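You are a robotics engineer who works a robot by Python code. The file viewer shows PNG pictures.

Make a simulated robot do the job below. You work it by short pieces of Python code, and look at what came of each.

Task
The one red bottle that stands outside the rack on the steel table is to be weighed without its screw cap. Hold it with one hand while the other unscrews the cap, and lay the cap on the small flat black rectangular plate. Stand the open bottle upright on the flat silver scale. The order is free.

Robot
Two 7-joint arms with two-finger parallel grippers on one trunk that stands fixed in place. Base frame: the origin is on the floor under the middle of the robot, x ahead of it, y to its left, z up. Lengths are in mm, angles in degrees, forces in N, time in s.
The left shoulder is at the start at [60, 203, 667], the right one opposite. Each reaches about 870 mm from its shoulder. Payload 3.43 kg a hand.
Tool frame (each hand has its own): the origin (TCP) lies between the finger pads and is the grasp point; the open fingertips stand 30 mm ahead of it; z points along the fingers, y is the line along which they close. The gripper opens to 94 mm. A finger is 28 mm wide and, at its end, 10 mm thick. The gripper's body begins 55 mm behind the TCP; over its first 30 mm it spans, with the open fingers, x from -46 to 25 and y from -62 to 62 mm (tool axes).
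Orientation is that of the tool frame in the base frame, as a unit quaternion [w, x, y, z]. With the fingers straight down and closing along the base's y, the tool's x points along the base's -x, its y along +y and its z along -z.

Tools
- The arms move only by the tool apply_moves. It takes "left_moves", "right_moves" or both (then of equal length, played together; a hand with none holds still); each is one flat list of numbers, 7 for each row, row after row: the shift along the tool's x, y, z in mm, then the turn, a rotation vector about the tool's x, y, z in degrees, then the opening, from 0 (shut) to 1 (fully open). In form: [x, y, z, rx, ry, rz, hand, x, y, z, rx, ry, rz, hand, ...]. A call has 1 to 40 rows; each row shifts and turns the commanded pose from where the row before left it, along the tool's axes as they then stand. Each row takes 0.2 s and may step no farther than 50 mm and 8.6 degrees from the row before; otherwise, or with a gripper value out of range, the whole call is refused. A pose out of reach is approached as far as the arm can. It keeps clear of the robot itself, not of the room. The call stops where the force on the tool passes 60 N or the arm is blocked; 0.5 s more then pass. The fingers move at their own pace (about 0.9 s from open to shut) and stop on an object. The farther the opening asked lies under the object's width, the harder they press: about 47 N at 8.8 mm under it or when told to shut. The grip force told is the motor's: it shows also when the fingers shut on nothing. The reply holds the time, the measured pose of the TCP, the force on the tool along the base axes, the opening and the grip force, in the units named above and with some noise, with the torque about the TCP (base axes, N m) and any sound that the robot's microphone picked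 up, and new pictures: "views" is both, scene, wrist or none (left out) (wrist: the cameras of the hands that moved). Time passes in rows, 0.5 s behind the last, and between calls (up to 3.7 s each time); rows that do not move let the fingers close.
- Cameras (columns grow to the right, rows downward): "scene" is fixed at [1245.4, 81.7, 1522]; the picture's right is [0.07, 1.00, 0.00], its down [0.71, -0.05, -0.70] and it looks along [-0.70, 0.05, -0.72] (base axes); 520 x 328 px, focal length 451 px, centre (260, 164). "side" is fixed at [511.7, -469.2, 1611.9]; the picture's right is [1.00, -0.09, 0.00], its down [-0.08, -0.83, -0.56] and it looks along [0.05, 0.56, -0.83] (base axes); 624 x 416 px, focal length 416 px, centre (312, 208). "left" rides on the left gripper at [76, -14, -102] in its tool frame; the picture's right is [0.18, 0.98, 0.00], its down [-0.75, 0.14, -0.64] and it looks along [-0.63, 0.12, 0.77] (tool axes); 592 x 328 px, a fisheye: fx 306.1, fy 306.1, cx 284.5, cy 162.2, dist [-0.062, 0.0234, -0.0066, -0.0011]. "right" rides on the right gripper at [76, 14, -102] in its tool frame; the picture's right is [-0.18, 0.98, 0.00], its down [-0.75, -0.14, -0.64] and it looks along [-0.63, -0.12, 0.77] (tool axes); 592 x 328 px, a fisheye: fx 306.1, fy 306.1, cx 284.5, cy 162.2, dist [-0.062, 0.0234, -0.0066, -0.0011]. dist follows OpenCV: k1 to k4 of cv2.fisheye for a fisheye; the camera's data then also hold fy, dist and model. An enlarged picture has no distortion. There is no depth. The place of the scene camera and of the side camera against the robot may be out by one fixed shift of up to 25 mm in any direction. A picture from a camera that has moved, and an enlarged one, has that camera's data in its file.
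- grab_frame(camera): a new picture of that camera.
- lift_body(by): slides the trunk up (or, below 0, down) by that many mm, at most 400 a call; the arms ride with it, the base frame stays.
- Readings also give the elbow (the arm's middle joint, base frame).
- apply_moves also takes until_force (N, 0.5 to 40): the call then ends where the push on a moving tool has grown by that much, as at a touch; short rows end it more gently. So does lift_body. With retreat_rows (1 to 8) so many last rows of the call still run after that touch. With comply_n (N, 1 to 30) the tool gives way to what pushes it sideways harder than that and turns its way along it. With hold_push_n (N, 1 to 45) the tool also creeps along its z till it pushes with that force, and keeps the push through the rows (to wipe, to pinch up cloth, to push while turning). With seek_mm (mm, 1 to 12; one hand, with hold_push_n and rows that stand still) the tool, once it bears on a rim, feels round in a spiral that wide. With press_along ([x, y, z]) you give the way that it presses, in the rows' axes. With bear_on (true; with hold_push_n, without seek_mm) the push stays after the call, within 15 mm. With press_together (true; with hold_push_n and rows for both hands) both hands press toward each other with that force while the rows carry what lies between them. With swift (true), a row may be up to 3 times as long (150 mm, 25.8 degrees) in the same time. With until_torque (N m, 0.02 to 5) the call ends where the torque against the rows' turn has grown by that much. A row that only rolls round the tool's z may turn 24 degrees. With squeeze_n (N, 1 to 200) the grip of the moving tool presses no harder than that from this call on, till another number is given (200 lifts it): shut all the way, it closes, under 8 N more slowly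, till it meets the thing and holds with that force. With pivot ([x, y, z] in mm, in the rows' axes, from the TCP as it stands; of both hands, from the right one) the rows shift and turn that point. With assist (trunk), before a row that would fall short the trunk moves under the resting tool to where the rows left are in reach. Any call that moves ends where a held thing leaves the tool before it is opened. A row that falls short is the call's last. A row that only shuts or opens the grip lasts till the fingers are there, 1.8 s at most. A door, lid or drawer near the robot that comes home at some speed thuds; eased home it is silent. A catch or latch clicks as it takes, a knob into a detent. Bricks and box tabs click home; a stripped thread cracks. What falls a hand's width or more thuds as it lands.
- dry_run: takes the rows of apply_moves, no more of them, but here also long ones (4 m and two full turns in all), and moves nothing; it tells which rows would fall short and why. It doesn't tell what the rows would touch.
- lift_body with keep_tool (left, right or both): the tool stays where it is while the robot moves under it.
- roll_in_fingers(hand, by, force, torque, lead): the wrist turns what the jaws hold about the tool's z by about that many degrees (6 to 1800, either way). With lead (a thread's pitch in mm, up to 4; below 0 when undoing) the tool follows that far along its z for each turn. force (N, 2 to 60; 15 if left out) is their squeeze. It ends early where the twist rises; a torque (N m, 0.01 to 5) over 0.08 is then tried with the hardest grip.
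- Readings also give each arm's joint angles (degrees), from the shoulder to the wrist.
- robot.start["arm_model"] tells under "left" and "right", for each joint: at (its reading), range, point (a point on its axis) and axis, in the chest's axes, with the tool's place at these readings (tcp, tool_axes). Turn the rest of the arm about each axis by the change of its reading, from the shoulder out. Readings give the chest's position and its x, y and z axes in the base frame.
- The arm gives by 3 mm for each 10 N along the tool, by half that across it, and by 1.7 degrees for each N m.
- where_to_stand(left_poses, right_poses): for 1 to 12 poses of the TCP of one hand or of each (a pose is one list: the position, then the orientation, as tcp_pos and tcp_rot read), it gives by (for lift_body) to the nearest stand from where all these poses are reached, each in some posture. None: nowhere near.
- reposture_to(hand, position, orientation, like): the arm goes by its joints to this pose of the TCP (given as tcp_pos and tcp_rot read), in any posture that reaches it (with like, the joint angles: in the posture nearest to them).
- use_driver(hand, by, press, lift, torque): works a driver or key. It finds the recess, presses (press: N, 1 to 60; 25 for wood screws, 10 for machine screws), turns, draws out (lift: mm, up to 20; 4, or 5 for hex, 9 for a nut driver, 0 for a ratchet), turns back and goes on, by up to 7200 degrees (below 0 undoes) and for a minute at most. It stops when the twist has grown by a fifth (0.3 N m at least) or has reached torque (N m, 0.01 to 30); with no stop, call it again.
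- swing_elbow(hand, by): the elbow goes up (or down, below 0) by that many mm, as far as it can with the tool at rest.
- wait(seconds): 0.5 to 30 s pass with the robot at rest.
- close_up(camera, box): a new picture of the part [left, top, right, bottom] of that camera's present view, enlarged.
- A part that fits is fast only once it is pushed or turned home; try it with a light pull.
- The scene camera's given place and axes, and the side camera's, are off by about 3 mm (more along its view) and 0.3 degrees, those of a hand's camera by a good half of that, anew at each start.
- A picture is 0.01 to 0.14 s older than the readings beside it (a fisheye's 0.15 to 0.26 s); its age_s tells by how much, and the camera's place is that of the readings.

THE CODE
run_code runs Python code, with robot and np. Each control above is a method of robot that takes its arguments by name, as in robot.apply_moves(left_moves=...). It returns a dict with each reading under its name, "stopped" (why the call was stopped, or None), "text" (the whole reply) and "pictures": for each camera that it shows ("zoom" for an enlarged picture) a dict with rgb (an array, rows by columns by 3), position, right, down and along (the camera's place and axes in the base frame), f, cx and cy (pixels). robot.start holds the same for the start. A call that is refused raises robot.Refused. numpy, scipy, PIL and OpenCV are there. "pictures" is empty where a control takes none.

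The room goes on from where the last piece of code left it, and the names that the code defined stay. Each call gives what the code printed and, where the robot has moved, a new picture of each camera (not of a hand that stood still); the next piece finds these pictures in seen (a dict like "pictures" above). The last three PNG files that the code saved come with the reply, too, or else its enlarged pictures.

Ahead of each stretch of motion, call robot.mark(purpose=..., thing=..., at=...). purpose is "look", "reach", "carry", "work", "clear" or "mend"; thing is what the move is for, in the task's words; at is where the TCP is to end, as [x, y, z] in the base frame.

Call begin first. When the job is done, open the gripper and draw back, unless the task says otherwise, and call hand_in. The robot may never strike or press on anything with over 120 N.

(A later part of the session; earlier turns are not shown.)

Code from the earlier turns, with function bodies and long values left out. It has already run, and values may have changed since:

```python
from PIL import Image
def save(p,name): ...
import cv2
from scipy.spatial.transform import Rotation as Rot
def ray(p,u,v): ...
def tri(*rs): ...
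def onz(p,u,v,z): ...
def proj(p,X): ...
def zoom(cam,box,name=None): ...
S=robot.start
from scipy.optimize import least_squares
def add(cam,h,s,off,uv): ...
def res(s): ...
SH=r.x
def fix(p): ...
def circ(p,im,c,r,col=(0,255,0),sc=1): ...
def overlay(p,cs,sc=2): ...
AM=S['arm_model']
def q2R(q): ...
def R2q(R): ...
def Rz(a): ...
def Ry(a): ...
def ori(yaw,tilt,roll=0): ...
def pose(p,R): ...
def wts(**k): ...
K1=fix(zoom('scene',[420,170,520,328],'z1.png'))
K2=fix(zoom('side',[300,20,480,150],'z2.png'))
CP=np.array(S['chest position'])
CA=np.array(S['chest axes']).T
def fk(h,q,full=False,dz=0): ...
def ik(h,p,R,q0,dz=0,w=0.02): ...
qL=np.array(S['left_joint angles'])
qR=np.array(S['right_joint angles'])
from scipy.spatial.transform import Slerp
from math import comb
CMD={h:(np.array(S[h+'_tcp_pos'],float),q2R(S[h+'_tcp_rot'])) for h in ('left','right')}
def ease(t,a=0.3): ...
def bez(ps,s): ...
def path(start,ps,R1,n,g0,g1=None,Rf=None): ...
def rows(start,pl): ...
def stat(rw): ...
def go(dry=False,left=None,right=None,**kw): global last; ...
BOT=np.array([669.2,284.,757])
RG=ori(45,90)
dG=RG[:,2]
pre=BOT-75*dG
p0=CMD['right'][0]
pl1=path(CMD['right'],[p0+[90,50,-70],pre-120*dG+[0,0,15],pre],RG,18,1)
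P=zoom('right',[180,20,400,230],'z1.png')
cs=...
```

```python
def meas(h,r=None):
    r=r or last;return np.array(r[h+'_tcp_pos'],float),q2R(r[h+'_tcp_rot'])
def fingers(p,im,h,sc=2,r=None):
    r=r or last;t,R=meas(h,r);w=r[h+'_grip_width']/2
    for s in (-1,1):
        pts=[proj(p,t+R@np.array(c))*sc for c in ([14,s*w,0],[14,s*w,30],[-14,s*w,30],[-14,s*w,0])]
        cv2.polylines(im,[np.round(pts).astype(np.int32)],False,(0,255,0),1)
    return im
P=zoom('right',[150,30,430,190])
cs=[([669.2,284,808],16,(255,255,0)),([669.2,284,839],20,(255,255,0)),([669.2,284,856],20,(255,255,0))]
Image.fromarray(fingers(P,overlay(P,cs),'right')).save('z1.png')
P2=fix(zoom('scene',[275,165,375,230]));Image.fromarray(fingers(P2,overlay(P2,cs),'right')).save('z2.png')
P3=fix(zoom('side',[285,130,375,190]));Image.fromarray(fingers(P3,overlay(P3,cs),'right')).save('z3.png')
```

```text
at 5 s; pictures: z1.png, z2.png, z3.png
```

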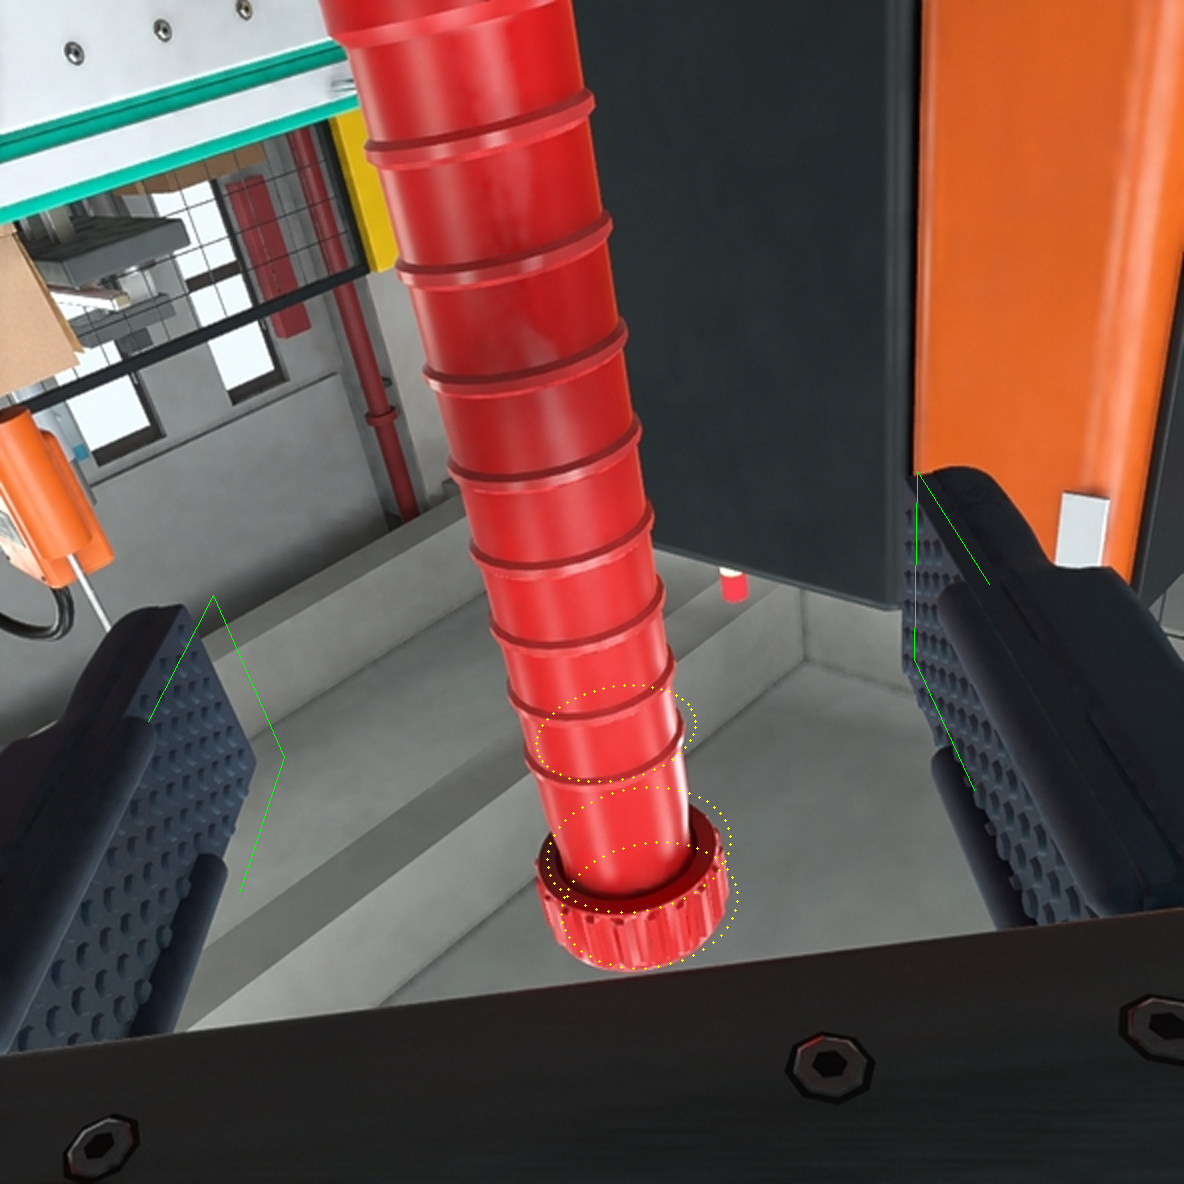

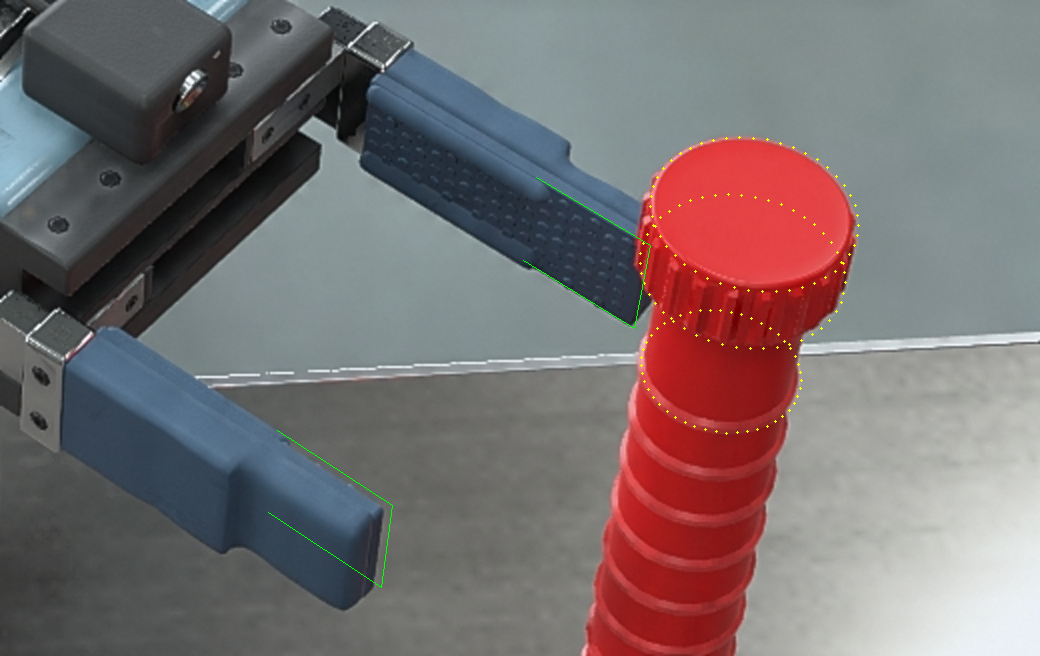

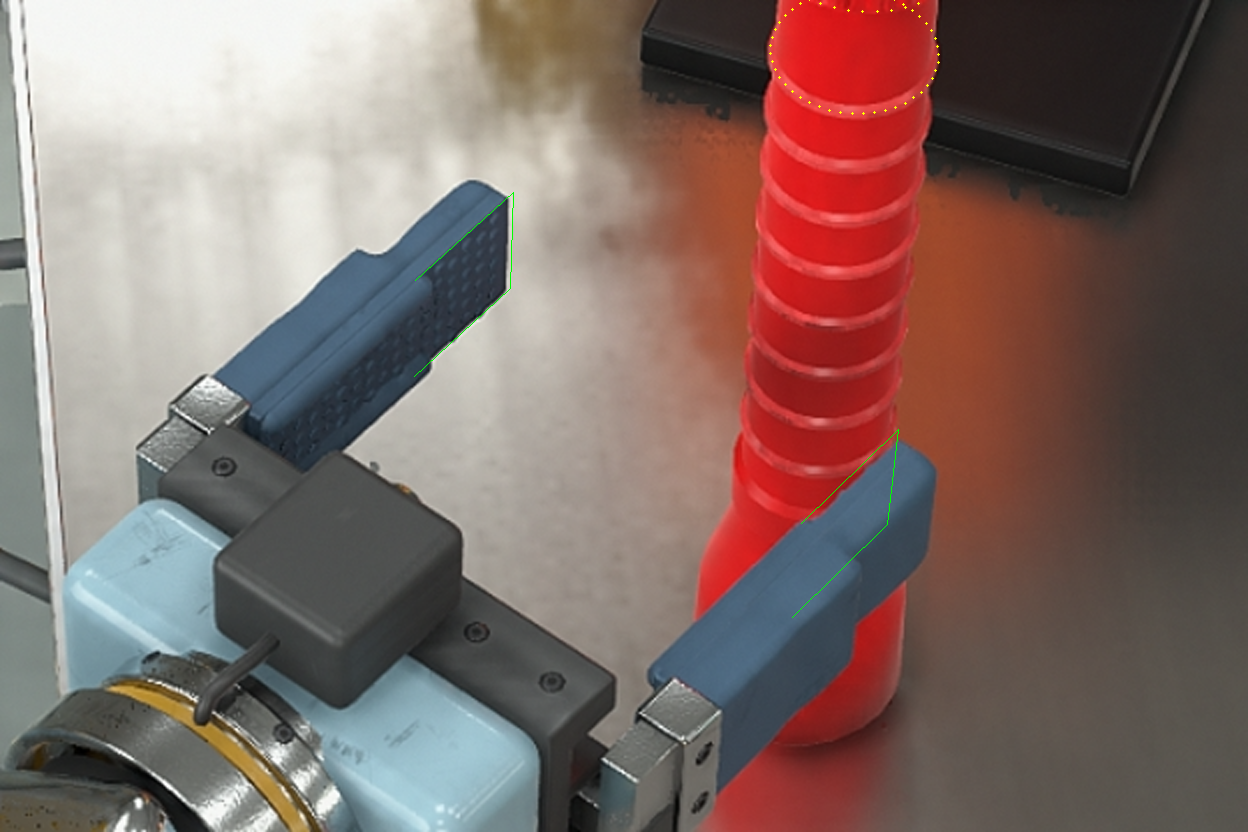

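```python
G0=BOT-3*dG-[0,0,1]
robot.mark(purpose='reach',thing='red bottle',at=[float(x) for x in G0])
pl=path(CMD['right'],[G0],RG,5,1,0.55)+[(G0,RG,0.42),(G0,RG,0.33),(G0,RG,0.0)]
r=go(right=pl)
cs=[([669.2,284,617],21,(0,255,0)),([669.2,284,808],16,(255,255,0)),([669.2,284,856],20,(255,255,0))]
P2=fix(zoom('scene',[290,168,400,273]));Image.fromarray(fingers(P2,overlay(P2,cs),'right')).save('z2.png')
P3=fix(zoom('side',[305,105,390,190]));Image.fromarray(fingers(P3,overlay(P3,cs),'right')).save('z3.png')
```

```text
right (8, np.float64(20.6), np.float64(0.0))
right err [-0.6 -1.   3. ] [-0.  -0.2 -0.4]
t: 7.4
left_tcp_pos: [302.8, 233.7, 963.5]
left_tcp_rot: [-0.001, 0.0, 1.0, -0.001]
left_ft_force: [-0.6, 1.2, -0.3]
left_mean force: [0.05, -0.12, -0.32]
left_wrist_torque: [0.03, 0.04, 0.03]
left_grip_width: 94.0
left_grip_force: 0.0
left_joint angles: [30.1, -11.7, 47.0, 78.0, -11.8, 115.2, 11.3]
left_elbow: [36.5, 277.2, 1003.2]
right_tcp_pos: [666.5, 280.9, 759.0]
right_tcp_rot: [0.655, -0.269, 0.653, 0.268]
right_ft_force: [-0.3, 0.2, 2.2]
right_mean force: [0.21, 0.0, 1.59]
right_wrist_torque: [0.02, -0.03, -0.02]
right_grip_width: 30.6
right_grip_force: 46.1
right_joint angles: [-60.2, 66.8, -43.7, 71.6, -20.8, -34.2, 41.0]
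right_elbow: [243.9, 14.5, 861.8]
right joints allow a turn about the tool's z of: [340.0, -300.0]
trunk travel left (down, up): [-222.0, 28.0]
chest position: [0.1, 2.3, 666.0]
chest axes: [[1.0, 0.0, -0.0018], [0.0, 1.0, -0.0014], [0.0018, 0.0014, 1.0]]
at 7 s; pictures: scene, right, side, z2.png, z3.png
```

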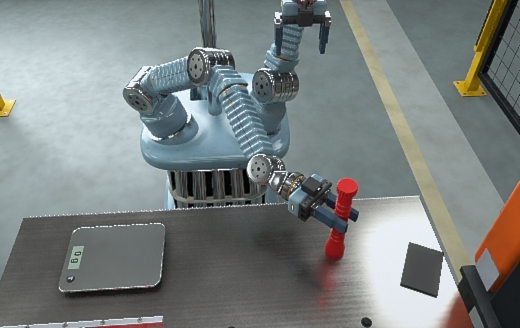

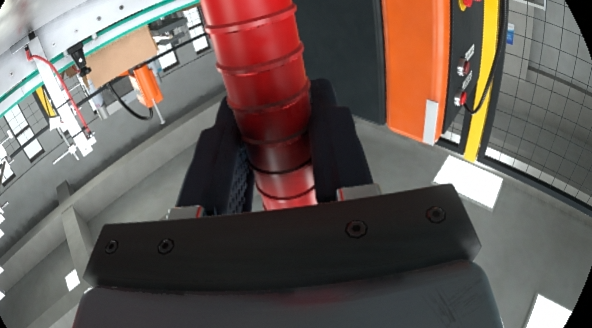

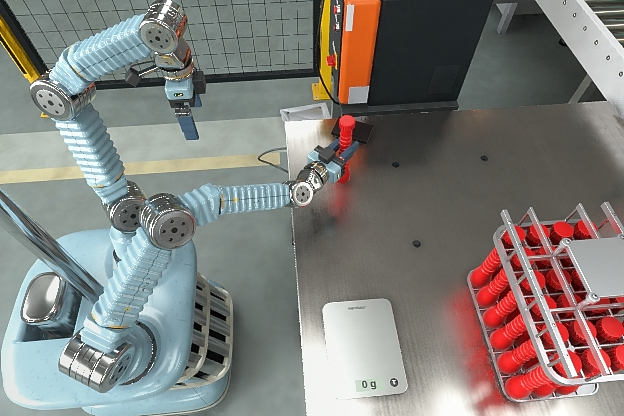

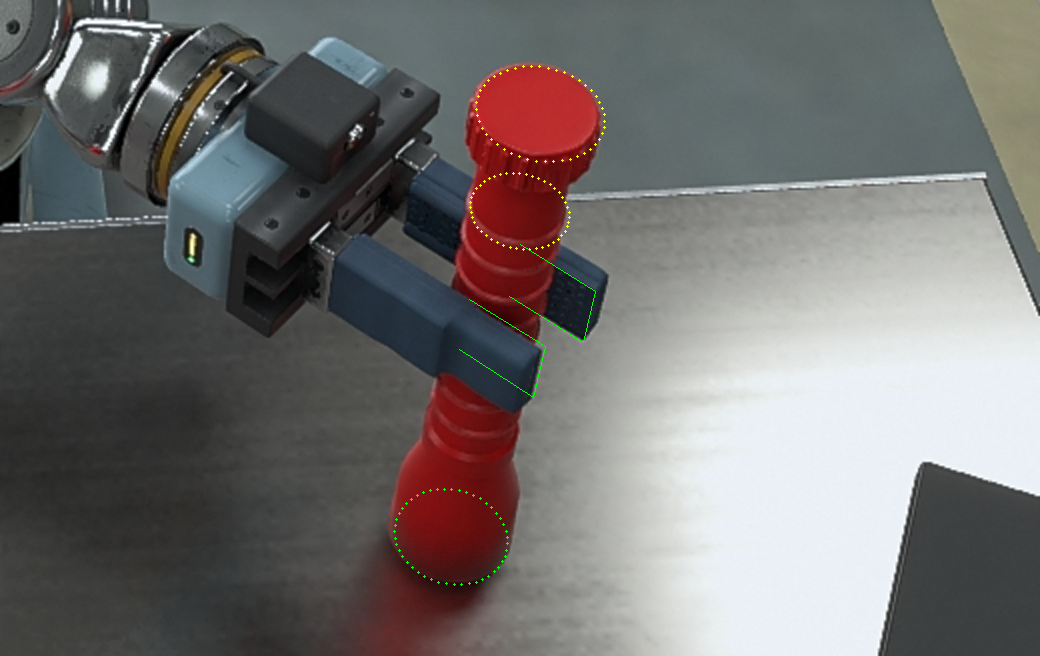

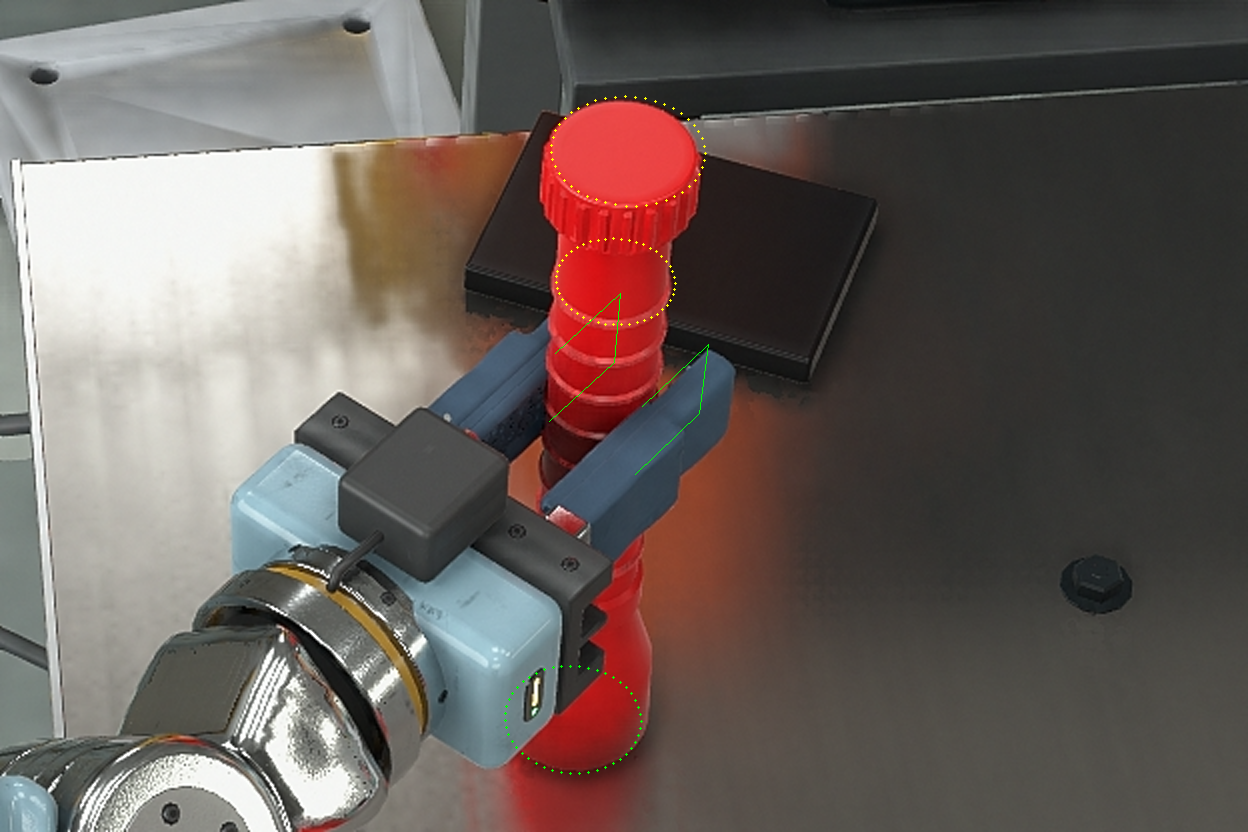

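```python
tR,RR=meas('right')
capT=RR.T@(np.array([667.7,282.7,855.8])-tR);baseT=RR.T@(np.array([669.8,284,617])-tR);print(capT,baseT)
RW=ori(52,90);W=np.array([478,138,771.])
p0=CMD['right'][0];N=28
plR=path(CMD['right'],[p0+[0,0,45],W+[60,45,20],W],RW,18,0);plR+=[plR[-1]]*(N-len(plR))
Y0=-192
LP=np.array([480,140,916.])
pL=CMD['left'][0]
plL=[]
for i in range(1,N+1):
    s=ease(i/N,0.18);u=ease(i/N,0.35)
    plL.append((bez([pL,pL+[80,-40,-10],LP+[0,0,22],LP],u),ori(Y0*s,0),1-0.3*u))
go(dry=True,left=plL,right=plR)
ext=[(LP-[0,0,30],ori(Y0,0),0.7)]+[(LP-[0,0,30],ori(Y0+a,0),0.) for a in (90,180,270,300,315,325,335,345)]
go(dry=True,left=plL+ext,right=plR+[plR[-1]]*len(ext))
```

```text
[-96.8   0.2   2.3] [142.    0.2   4.2]
left (28, np.float64(15.0), np.float64(8.4))
right (28, np.float64(25.1), np.float64(0.6))
left hand would fall short: row 26 (row 26: joint 1, 7 at its end (1 is at the shoulder); short by 1.0 mm and 4.0 degrees; another posture of the arm reaches the last pose; with assist the robot looks for a place from which the rows are in reach)
left (37, np.float64(30.0), np.float64(90.0))
right (37, np.float64(25.1), np.float64(0.6))
left hand would fall short: row 26, 27, 28, 29 (row 26: joint 1, 7 at its end (1 is at the shoulder); short by 2.0 mm and 6.0 degrees; another posture of the arm reaches the last pose; with assist the robot looks for a place from which the rows are in reach)
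at 7 s; pictures: scene, side
```

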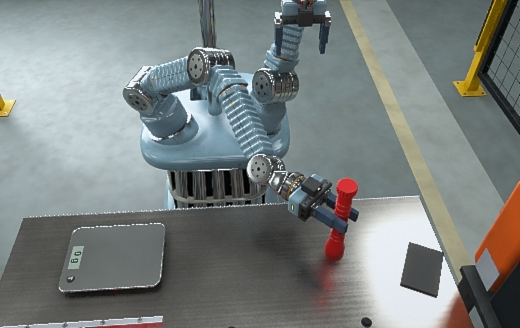

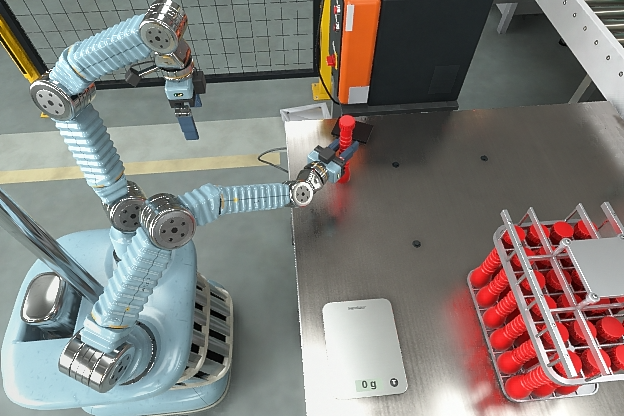

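```python
def mkL(Y0,N,LP):
    pl=[]
    for i in range(1,N+1):
        s=ease(i/N,0.18);u=ease(i/N,0.35)
        pl.append((bez([pL,pL+[80,-40,-15],LP+[0,0,16],LP],u),ori(Y0*s,0),1-0.3*u))
    return pl
for Wx,Wy,Wz in ((478,138,771),(460,135,761)):
  W=np.array([Wx,Wy,Wz],float);LP=W+[2,2,145]
  for Y0 in (-175,-160,-145):
    N=int(np.ceil(-Y0/0.82/8.5))
    plR=path(CMD['right'],[p0+[0,0,45],W+[45,30,40],W],RW,17,0);plR+=[plR[-1]]*(N-len(plR))
    plL=mkL(Y0,N,LP)
    ext=[(LP-[0,0,30],ori(Y0,0),0.7)]+[(LP-[0,0,30],ori(a,0),0.) for a in (-90,0,90,120,130,140,150,160,170,180)]
    print(W,Y0,N);go(dry=True,left=plL+ext,right=plR+[plR[-1]]*len(ext))
```

```text
[478. 138. 771.] -175 26
left (37, np.float64(30.0), np.float64(90.0))
right (37, np.float64(27.1), np.float64(0.6))
every row is in reach
[478. 138. 771.] -160 23
left (34, np.float64(30.0), np.float64(90.0))
right (34, np.float64(27.1), np.float64(0.6))
every row is in reach
[478. 138. 771.] -145 21
left (32, np.float64(30.0), np.float64(90.0))
right (32, np.float64(27.1), np.float64(0.6))
every row is in reach
[460. 135. 761.] -175 26
left (37, np.float64(30.0), np.float64(90.0))
right (37, np.float64(29.1), np.float64(0.6))
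every row is in reach
[460. 135. 761.] -160 23
left (34, np.float64(30.0), np.float64(90.0))
right (34, np.float64(29.1), np.float64(0.6))
every row is in reach
[460. 135. 761.] -145 21
left (32, np.float64(30.0), np.float64(90.0))
right (32, np.float64(29.1), np.float64(0.6))
every row is in reach
at 7 s; pictures: scene, side
```

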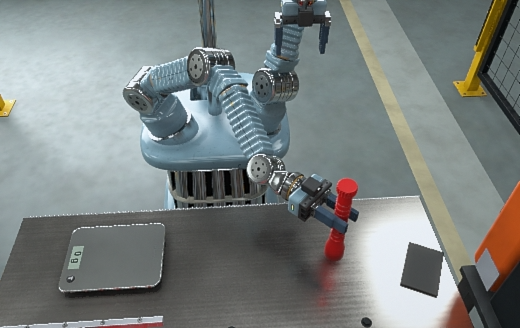

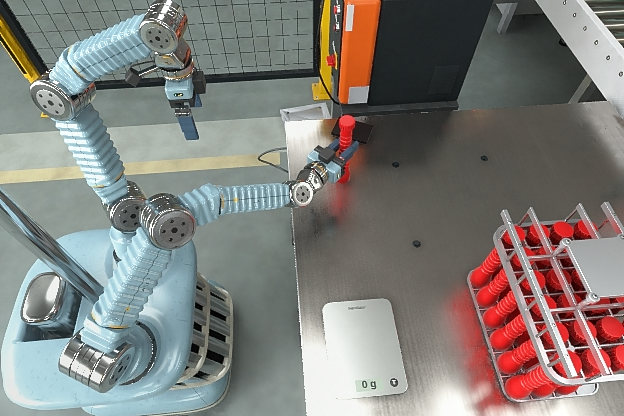

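```python
W=np.array([478,138,771.]);LP=W+[1.5,2,145];Y0=-170;N=25
plR=path(CMD['right'],[p0+[0,0,45],W+[60,45,15],W],RW,17,0);plR+=[plR[-1]]*(N-len(plR))
plL=mkL(Y0,N,LP)
gap=min(l[0][2]-30-(r_[0][2]+99) for l,r_ in zip(plL,plR));print('min gap',gap);assert gap>12
robot.mark(purpose='carry',thing='red bottle',at=[float(x) for x in W])
r=go(left=plL,right=plR)
tR,RR=meas('right');cap=tR+RR@capT;print('cap',cap,'base',tR+RR@baseT)
def zat(cam,X,hw,hh=None):
    p=S['pictures'][cam];u,v=proj(p,np.array(X)+SH);hh=hh or hw*0.64
    return fix(zoom(cam,[int(u-hw),int(v-hh),int(u+hw),int(v+hh)]))
cs=[(cap,19.5,(255,255,0)),(cap-[0,0,17],20.3,(0,255,255)),(cap-[0,0,48],16,(255,255,0))]
P1=zoom('left',[170,50,400,210]);Image.fromarray(fingers(P1,overlay(P1,cs),'left')).save('z1.png')
P2=zat('scene',cap+[0,0,5],32);Image.fromarray(fingers(P2,overlay(P2,cs),'left')).save('z2.png')
P3=zat('side',cap+[0,0,5],40);Image.fromarray(fingers(P3,overlay(P3,cs),'left')).save('z3.png')
```

```text
min gap 16.0
left (25, np.float64(16.8), np.float64(8.3))
right (25, np.float64(26.7), np.float64(0.6))
left err [-1.5 -4.   2. ] [0.1 0.  0.1]
right err [ 0.  -0.6  1.7] [-0.1  0.1 -0.1]
t: 13.4
left_tcp_pos: [478.0, 136.0, 918.0]
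left_tcp_rot: [-0.001, 0.996, 0.088, 0.0]
left_ft_force: [-0.3, -0.3, 0.0]
left_wrist_torque: [-0.02, 0.02, -0.01]
left_grip_width: 66.0
left_grip_force: 0.1
left_joint angles: [-9.5, 26.1, 33.3, 53.1, -32.4, 115.5, -139.5]
left_elbow: [232.0, 256.9, 960.3]
right_tcp_pos: [478.0, 137.4, 772.7]
right_tcp_rot: [0.635, -0.31, 0.637, 0.309]
right_ft_force: [-0.6, -0.2, -1.0]
right_wrist_torque: [0.01, -0.02, 0.01]
right_grip_width: 30.6
right_grip_force: 46.0
right_joint angles: [-78.9, 34.5, -52.6, 127.7, -27.9, -57.0, 26.0]
right_elbow: [129.7, -105.4, 988.7]
left joints allow a turn about the tool's z of: [30.0, -330.0]
right joints allow a turn about the tool's z of: [320.0, -170.0]
trunk travel left (down, up): [-222.0, 28.0]
chest position: [1.5, 0.6, 667.0]
chest axes: [[1.0, 0.0, -0.0022], [0.0, 1.0, -0.0007], [0.0022, 0.0007, 1.0]]
cap [479.5 139.6 869.5] base [480.2 140.5 630.7]
at 13 s; pictures: scene, right, left, side, z1.png, z2.png, z3.png
```

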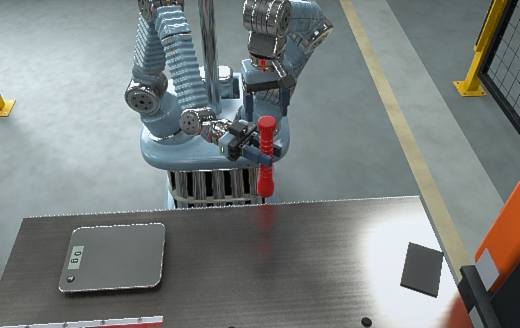

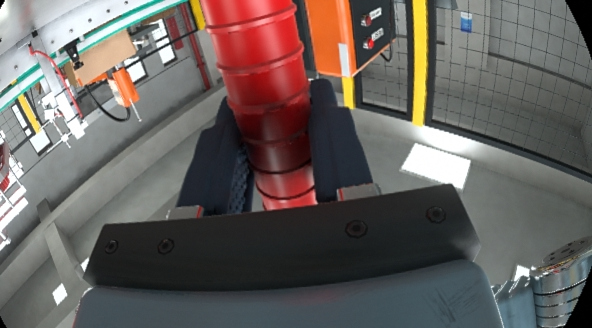

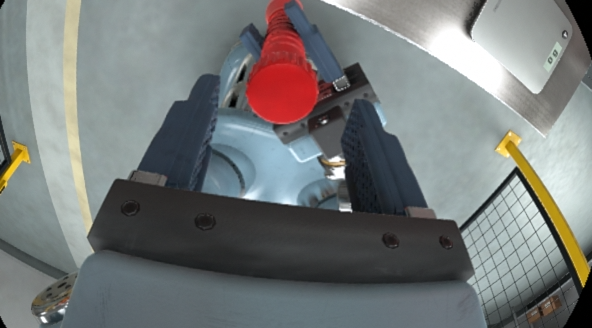

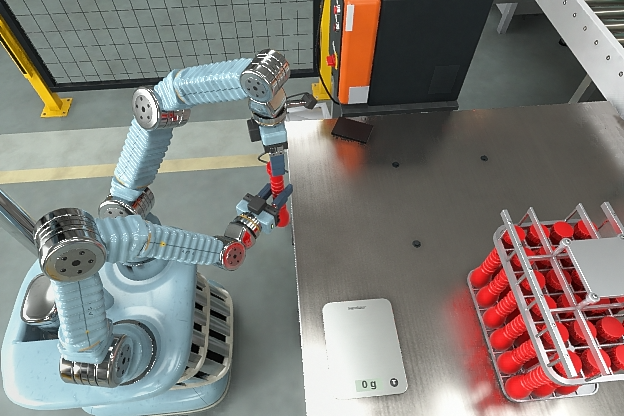

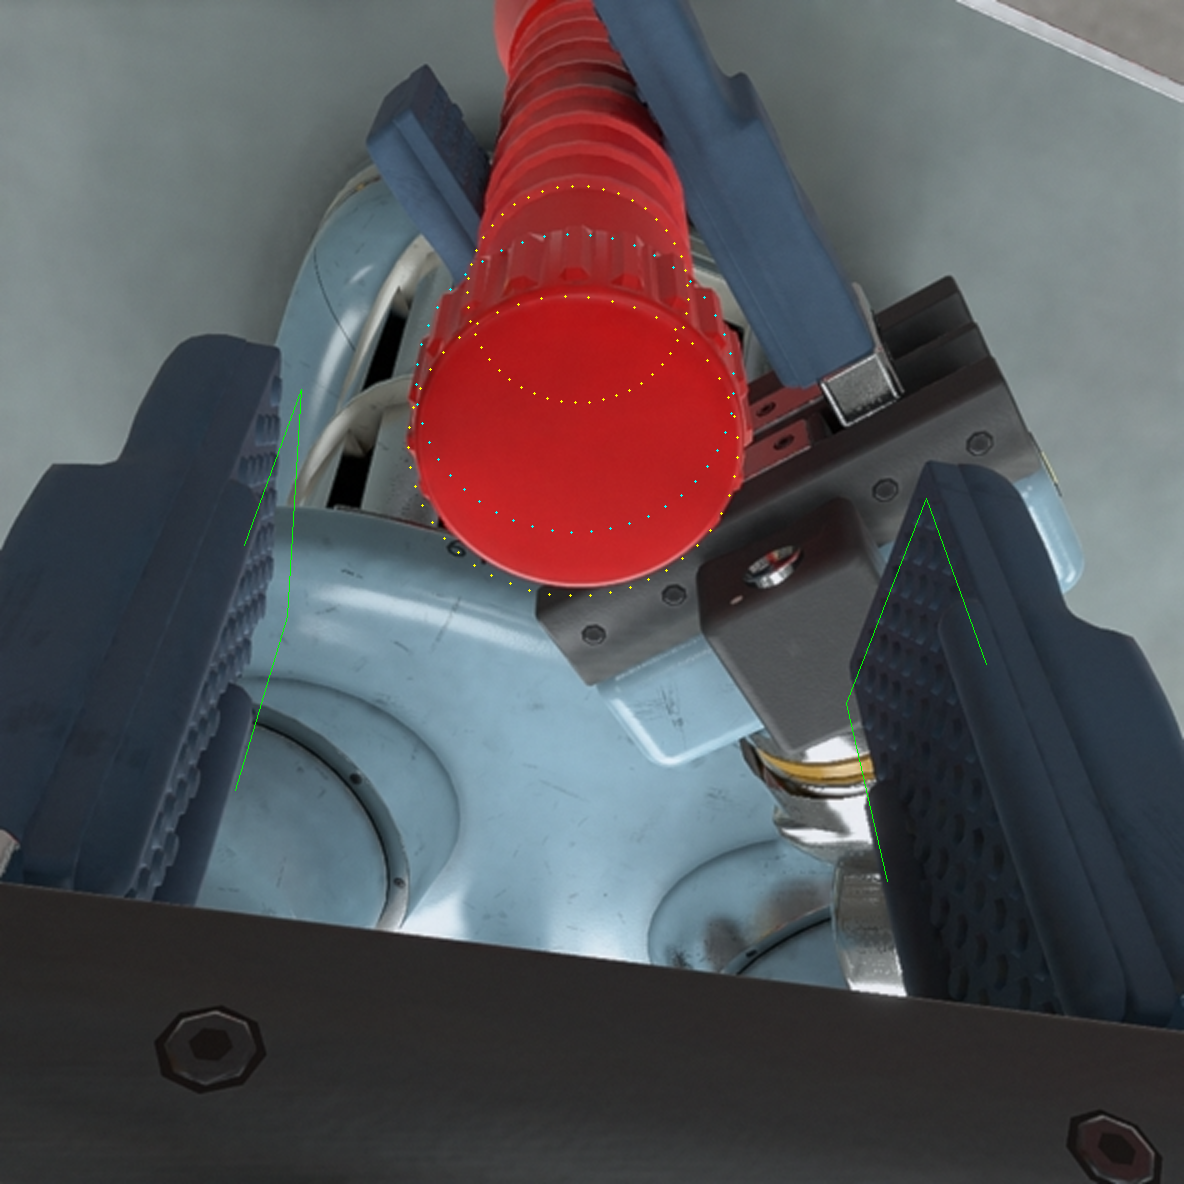

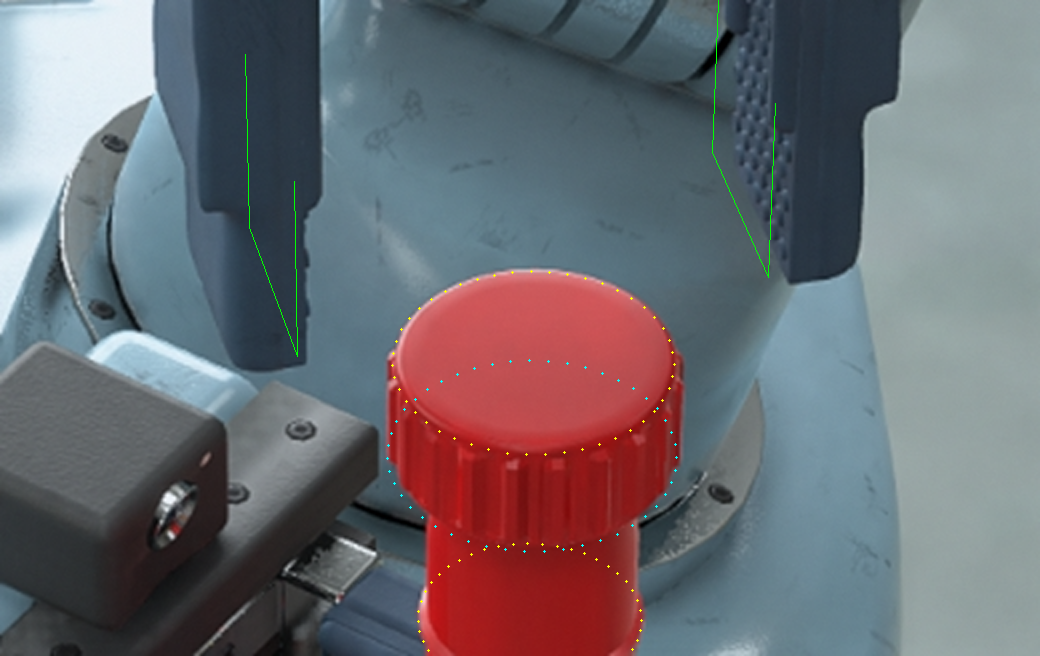

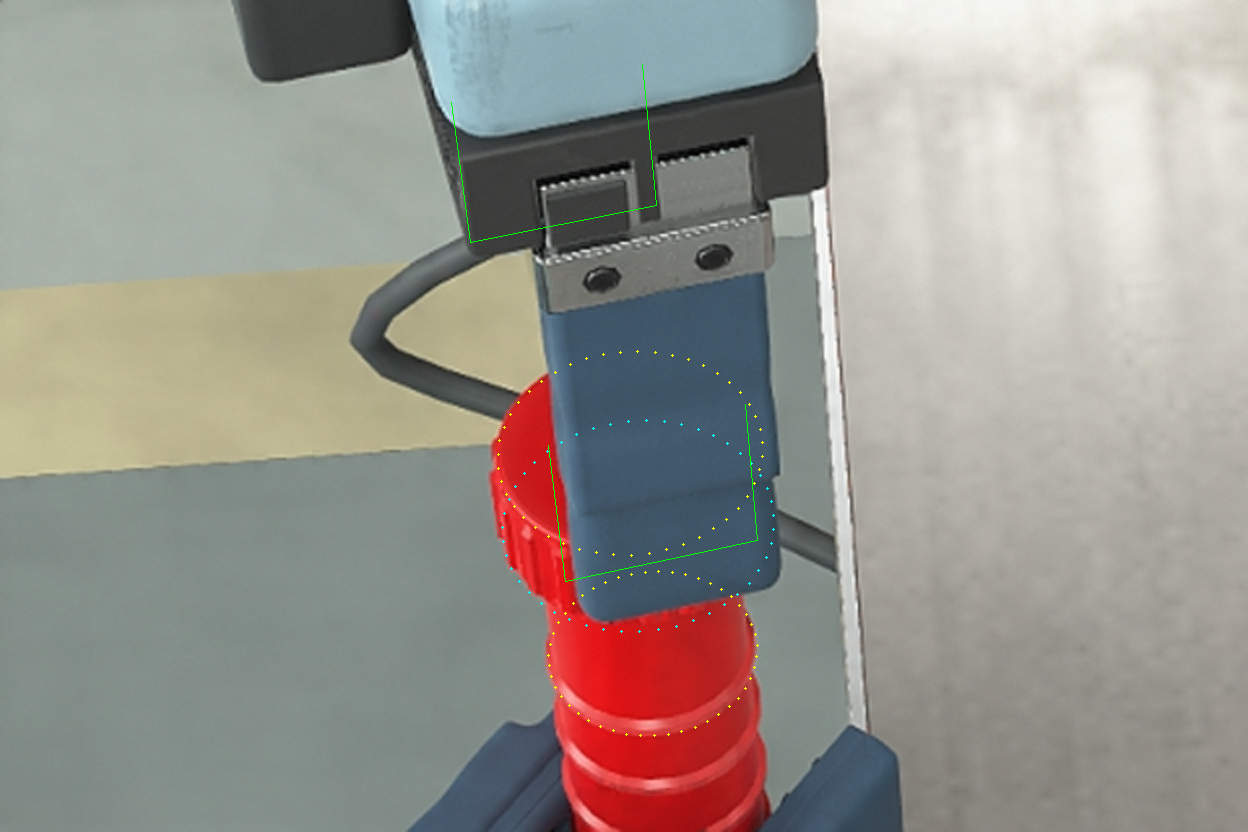

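```python
pL,RL=CMD['left'];LG=pL+[-0.6,1.5,-29]
robot.mark(purpose='reach',thing='screw cap',at=[float(x) for x in LG])
r=go(left=path(CMD['left'],[LG],RL,4,0.7,0.54))
tR,RR=meas('right');cap=tR+RR@capT;print('cap',cap)
def look3(cap,hw=32):
    global P1,P2,P3
    cs=[(cap,19.5,(255,255,0)),(cap-[0,0,16.5],20.3,(0,255,255))]
    P1=zoom('left',[170,50,400,210]);Image.fromarray(fingers(P1,overlay(P1,cs),'left')[150:950]).save('z1.png')
    P2=zat('scene',cap,hw);Image.fromarray(fingers(P2,overlay(P2,cs),'left')).save('z2.png')
    P3=zat('side',cap,hw*1.2);Image.fromarray(fingers(P3,overlay(P3,cs),'left')).save('z3.png')
look3(cap)
```

```text
left (4, np.float64(10.2), np.float64(0.0))
left err [-0.2 -0.2  1.3] [0.2 0.  0.1]
t: 14.9
left_tcp_pos: [478.7, 141.3, 888.3]
left_tcp_rot: [-0.002, 0.996, 0.088, 0.0]
left_ft_force: [-0.1, 0.7, -0.2]
left_wrist_torque: [-0.02, -0.01, -0.02]
left_grip_width: 50.0
left_grip_force: 0.1
left_joint angles: [-5.5, 22.9, 33.4, 63.1, -29.9, 108.3, -138.7]
left_elbow: [220.5, 276.2, 965.5]
right_tcp_pos: [478.0, 137.5, 772.6]
right_tcp_rot: [0.635, -0.31, 0.637, 0.309]
right_ft_force: [0.0, -0.6, 0.1]
right_wrist_torque: [0.0, 0.0, 0.0]
right_grip_width: 30.6
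right_grip_force: 46.0
right_joint angles: [-78.9, 34.5, -52.6, 127.7, -27.9, -57.0, 26.0]
right_elbow: [129.7, -105.4, 988.7]
left joints allow a turn about the tool's z of: [40.0, -320.0]
trunk travel left (down, up): [-222.0, 28.0]
chest position: [1.4, 0.7, 667.0]
chest axes: [[1.0, 0.0, -0.0021], [0.0, 1.0, -0.0007], [0.0021, 0.0007, 1.0]]
cap [479.5 139.7 869.4]
at 15 s; pictures: scene, left, side, z1.png, z2.png, z3.png
```

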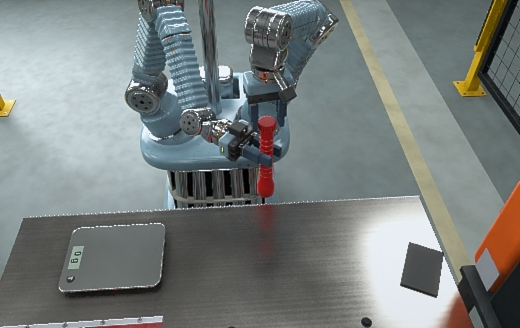

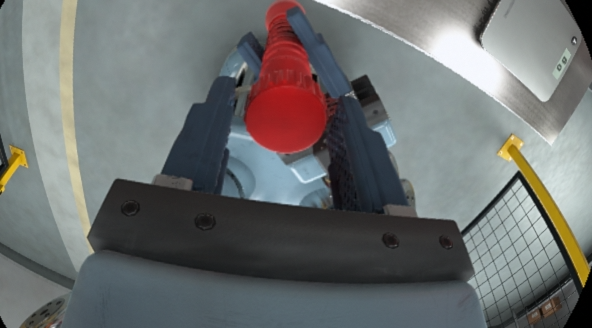

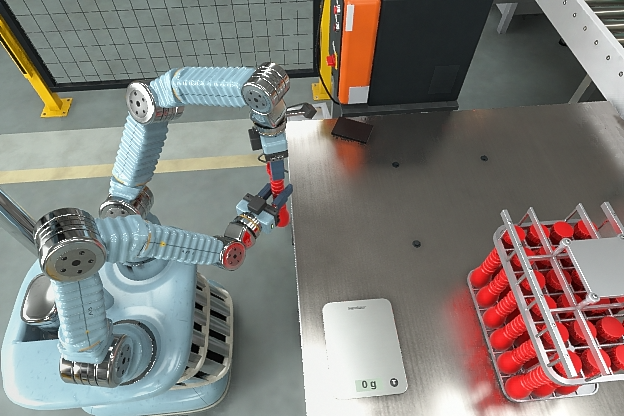

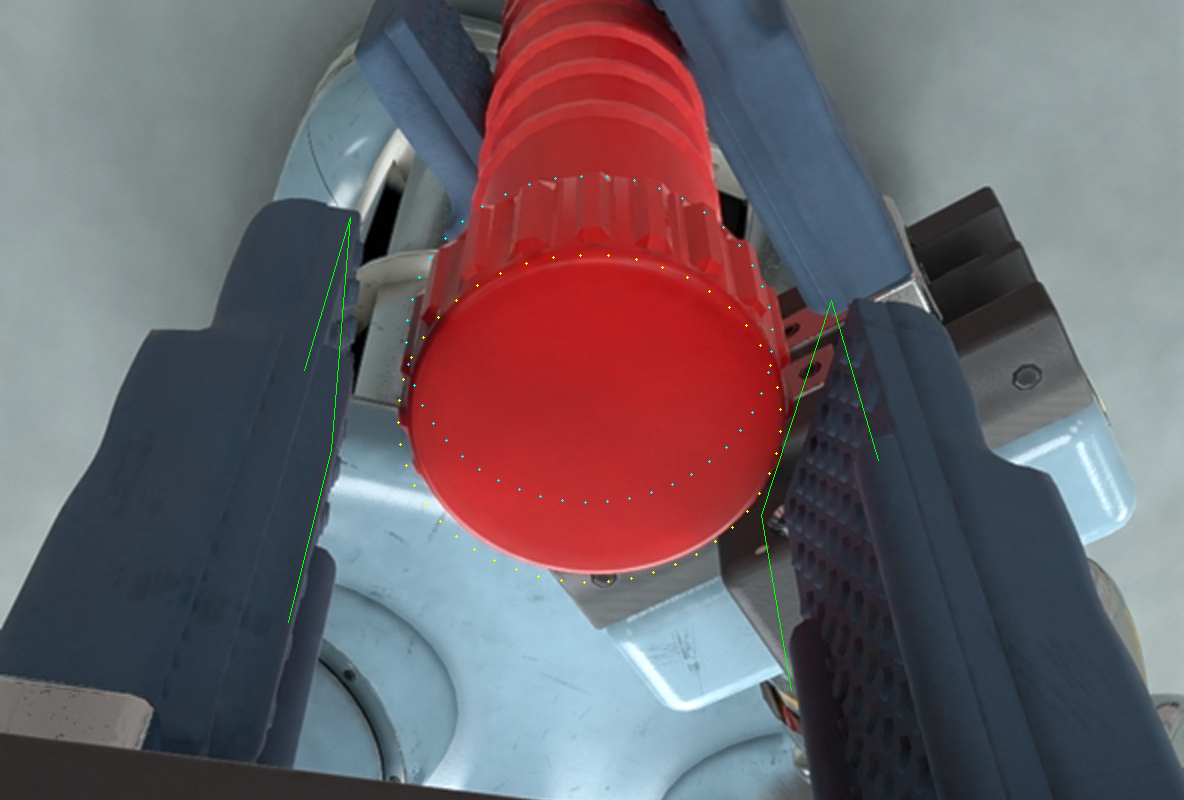

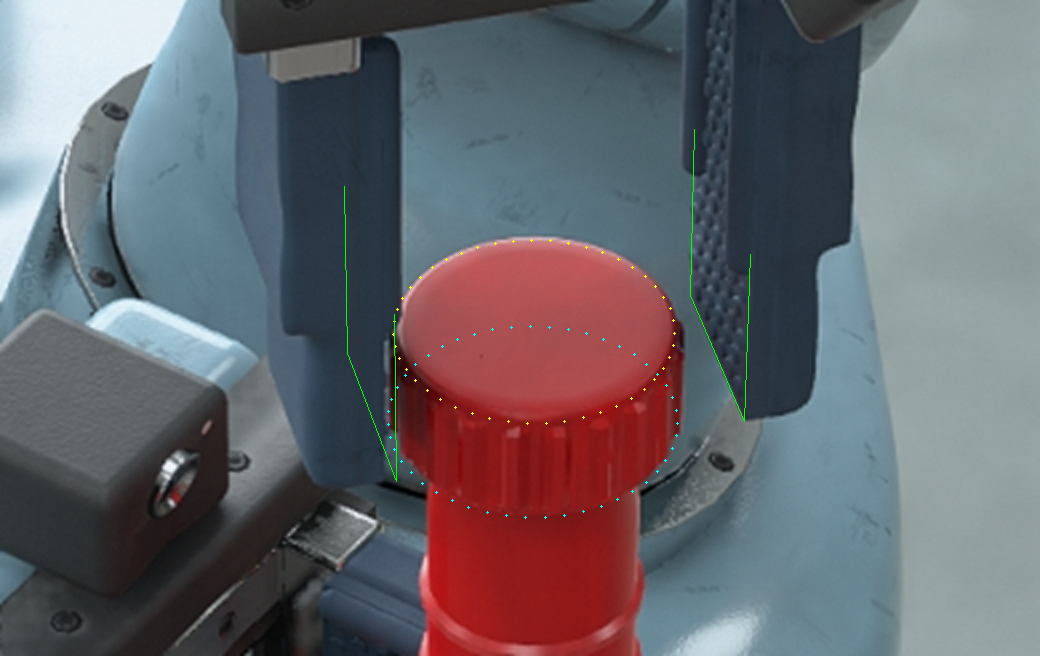

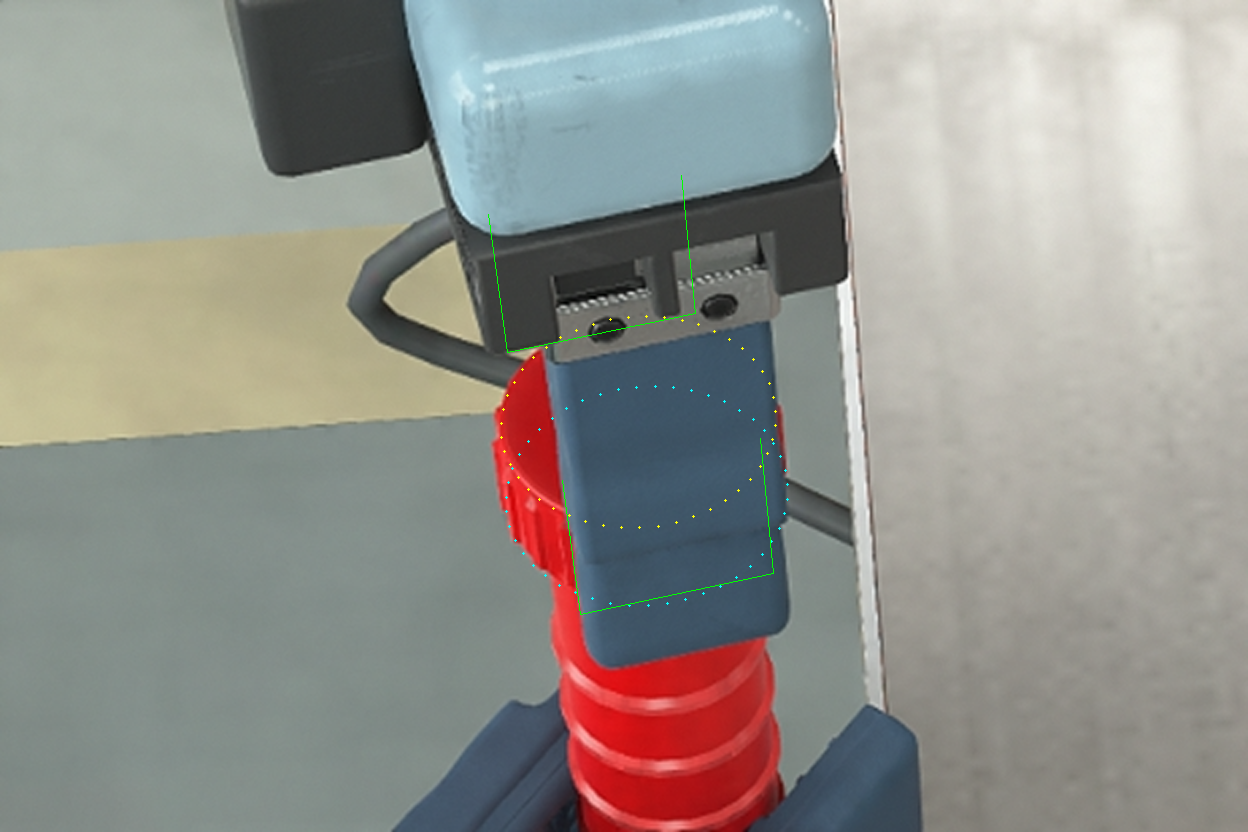

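```python
LG=CMD['left'][0]+[0.3,-1.1,-0.3]
robot.mark(purpose='reach',thing='screw cap',at=[float(x) for x in LG])
r=go(left=[(LG,RL,0.45),(LG,RL,0.0)])
ok=36<r['left_grip_width']<43 and np.linalg.norm(r['left_ft_force'])<12
if ok:
    b0=zoom('right',[190,0,380,210],'b0.png');c0=zoom('left',[220,50,350,170],'c0.png')
    robot.mark(purpose='work',thing='screw cap',at=[float(x) for x in LG])
    yaw=Y0;pl=[]
    for d in (3,5,7,8,8):
        yaw+=d;pl.append((LG+[0,0,(yaw-Y0)/360*3],ori(yaw,0),0.))
    r=go(left=pl)
    b1=zoom('right',[190,0,380,210]);c1=zoom('left',[220,50,350,170])
    Image.fromarray(np.vstack([np.hstack([b0['rgb'],b1['rgb']]),np.hstack([c0['rgb'],c1['rgb']])]).astype(np.uint8)).save('z1.png')
    import os;os.remove('b0.png');os.remove('c0.png')
```

```text
left (2, np.float64(1.2), np.float64(0.0))
left err [ 0.8 -1.8  1.6] [0.1 0.2 0.1]
t: 15.9
left_tcp_pos: [480.0, 138.6, 888.3]
left_tcp_rot: [-0.001, 0.996, 0.088, -0.002]
left_ft_force: [-0.4, 0.0, -1.1]
left_wrist_torque: [0.06, -0.02, 0.0]
left_grip_width: 37.1
left_grip_force: 47.0
left_joint angles: [-5.7, 23.3, 33.4, 62.5, -30.0, 108.8, -138.7]
left_elbow: [221.9, 272.5, 966.3]
right_tcp_pos: [478.1, 137.3, 772.7]
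right_tcp_rot: [0.634, -0.308, 0.638, 0.308]
right_ft_force: [0.8, -0.5, -1.3]
right_wrist_torque: [0.04, 0.09, -0.03]
right_grip_width: 30.6
right_grip_force: 46.3
right_joint angles: [-78.9, 34.4, -52.5, 127.7, -27.9, -57.0, 26.1]
right_elbow: [129.7, -105.4, 988.7]
left joints allow a turn about the tool's z of: [40.0, -320.0]
trunk travel left (down, up): [-222.0, 28.0]
chest position: [1.4, 0.7, 667.0]
chest axes: [[1.0, 0.0, -0.0021], [0.0, 1.0, -0.0007], [0.0021, 0.0007, 1.0]]
left (5, np.float64(0.1), np.float64(8.0))
left err [ 0.8 -2.1  1.5] [ 0.1  0.1 -0. ]
t: 17.3
left_tcp_pos: [480.0, 138.3, 888.5]
left_tcp_rot: [-0.001, 0.937, 0.35, -0.001]
left_ft_force: [0.3, 0.8, 0.0]
left_wrist_torque: [0.12, -0.01, -0.04]
left_grip_width: 37.1
left_grip_force: 46.2
left_joint angles: [-8.9, 22.5, 28.0, 62.5, -28.1, 108.0, -109.2]
left_elbow: [217.2, 268.5, 968.7]
right_tcp_pos: [478.1, 137.1, 772.6]
right_tcp_rot: [0.635, -0.309, 0.637, 0.309]
right_ft_force: [-0.4, -1.7, 0.3]
right_wrist_torque: [0.05, 0.03, 0.0]
right_grip_width: 30.6
right_grip_force: 45.6
right_joint angles: [-78.9, 34.5, -52.5, 127.8, -27.9, -57.1, 26.1]
right_elbow: [129.7, -105.4, 988.7]
left joints allow a turn about the tool's z of: [70.0, -290.0]
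trunk travel left (down, up): [-222.0, 28.0]
chest position: [1.5, 0.6, 667.0]
chest axes: [[1.0, 0.0, -0.0022], [0.0, 1.0, -0.0007], [0.0022, 0.0007, 1.0]]
at 17 s; pictures: scene, right, left, side, z1.png
```

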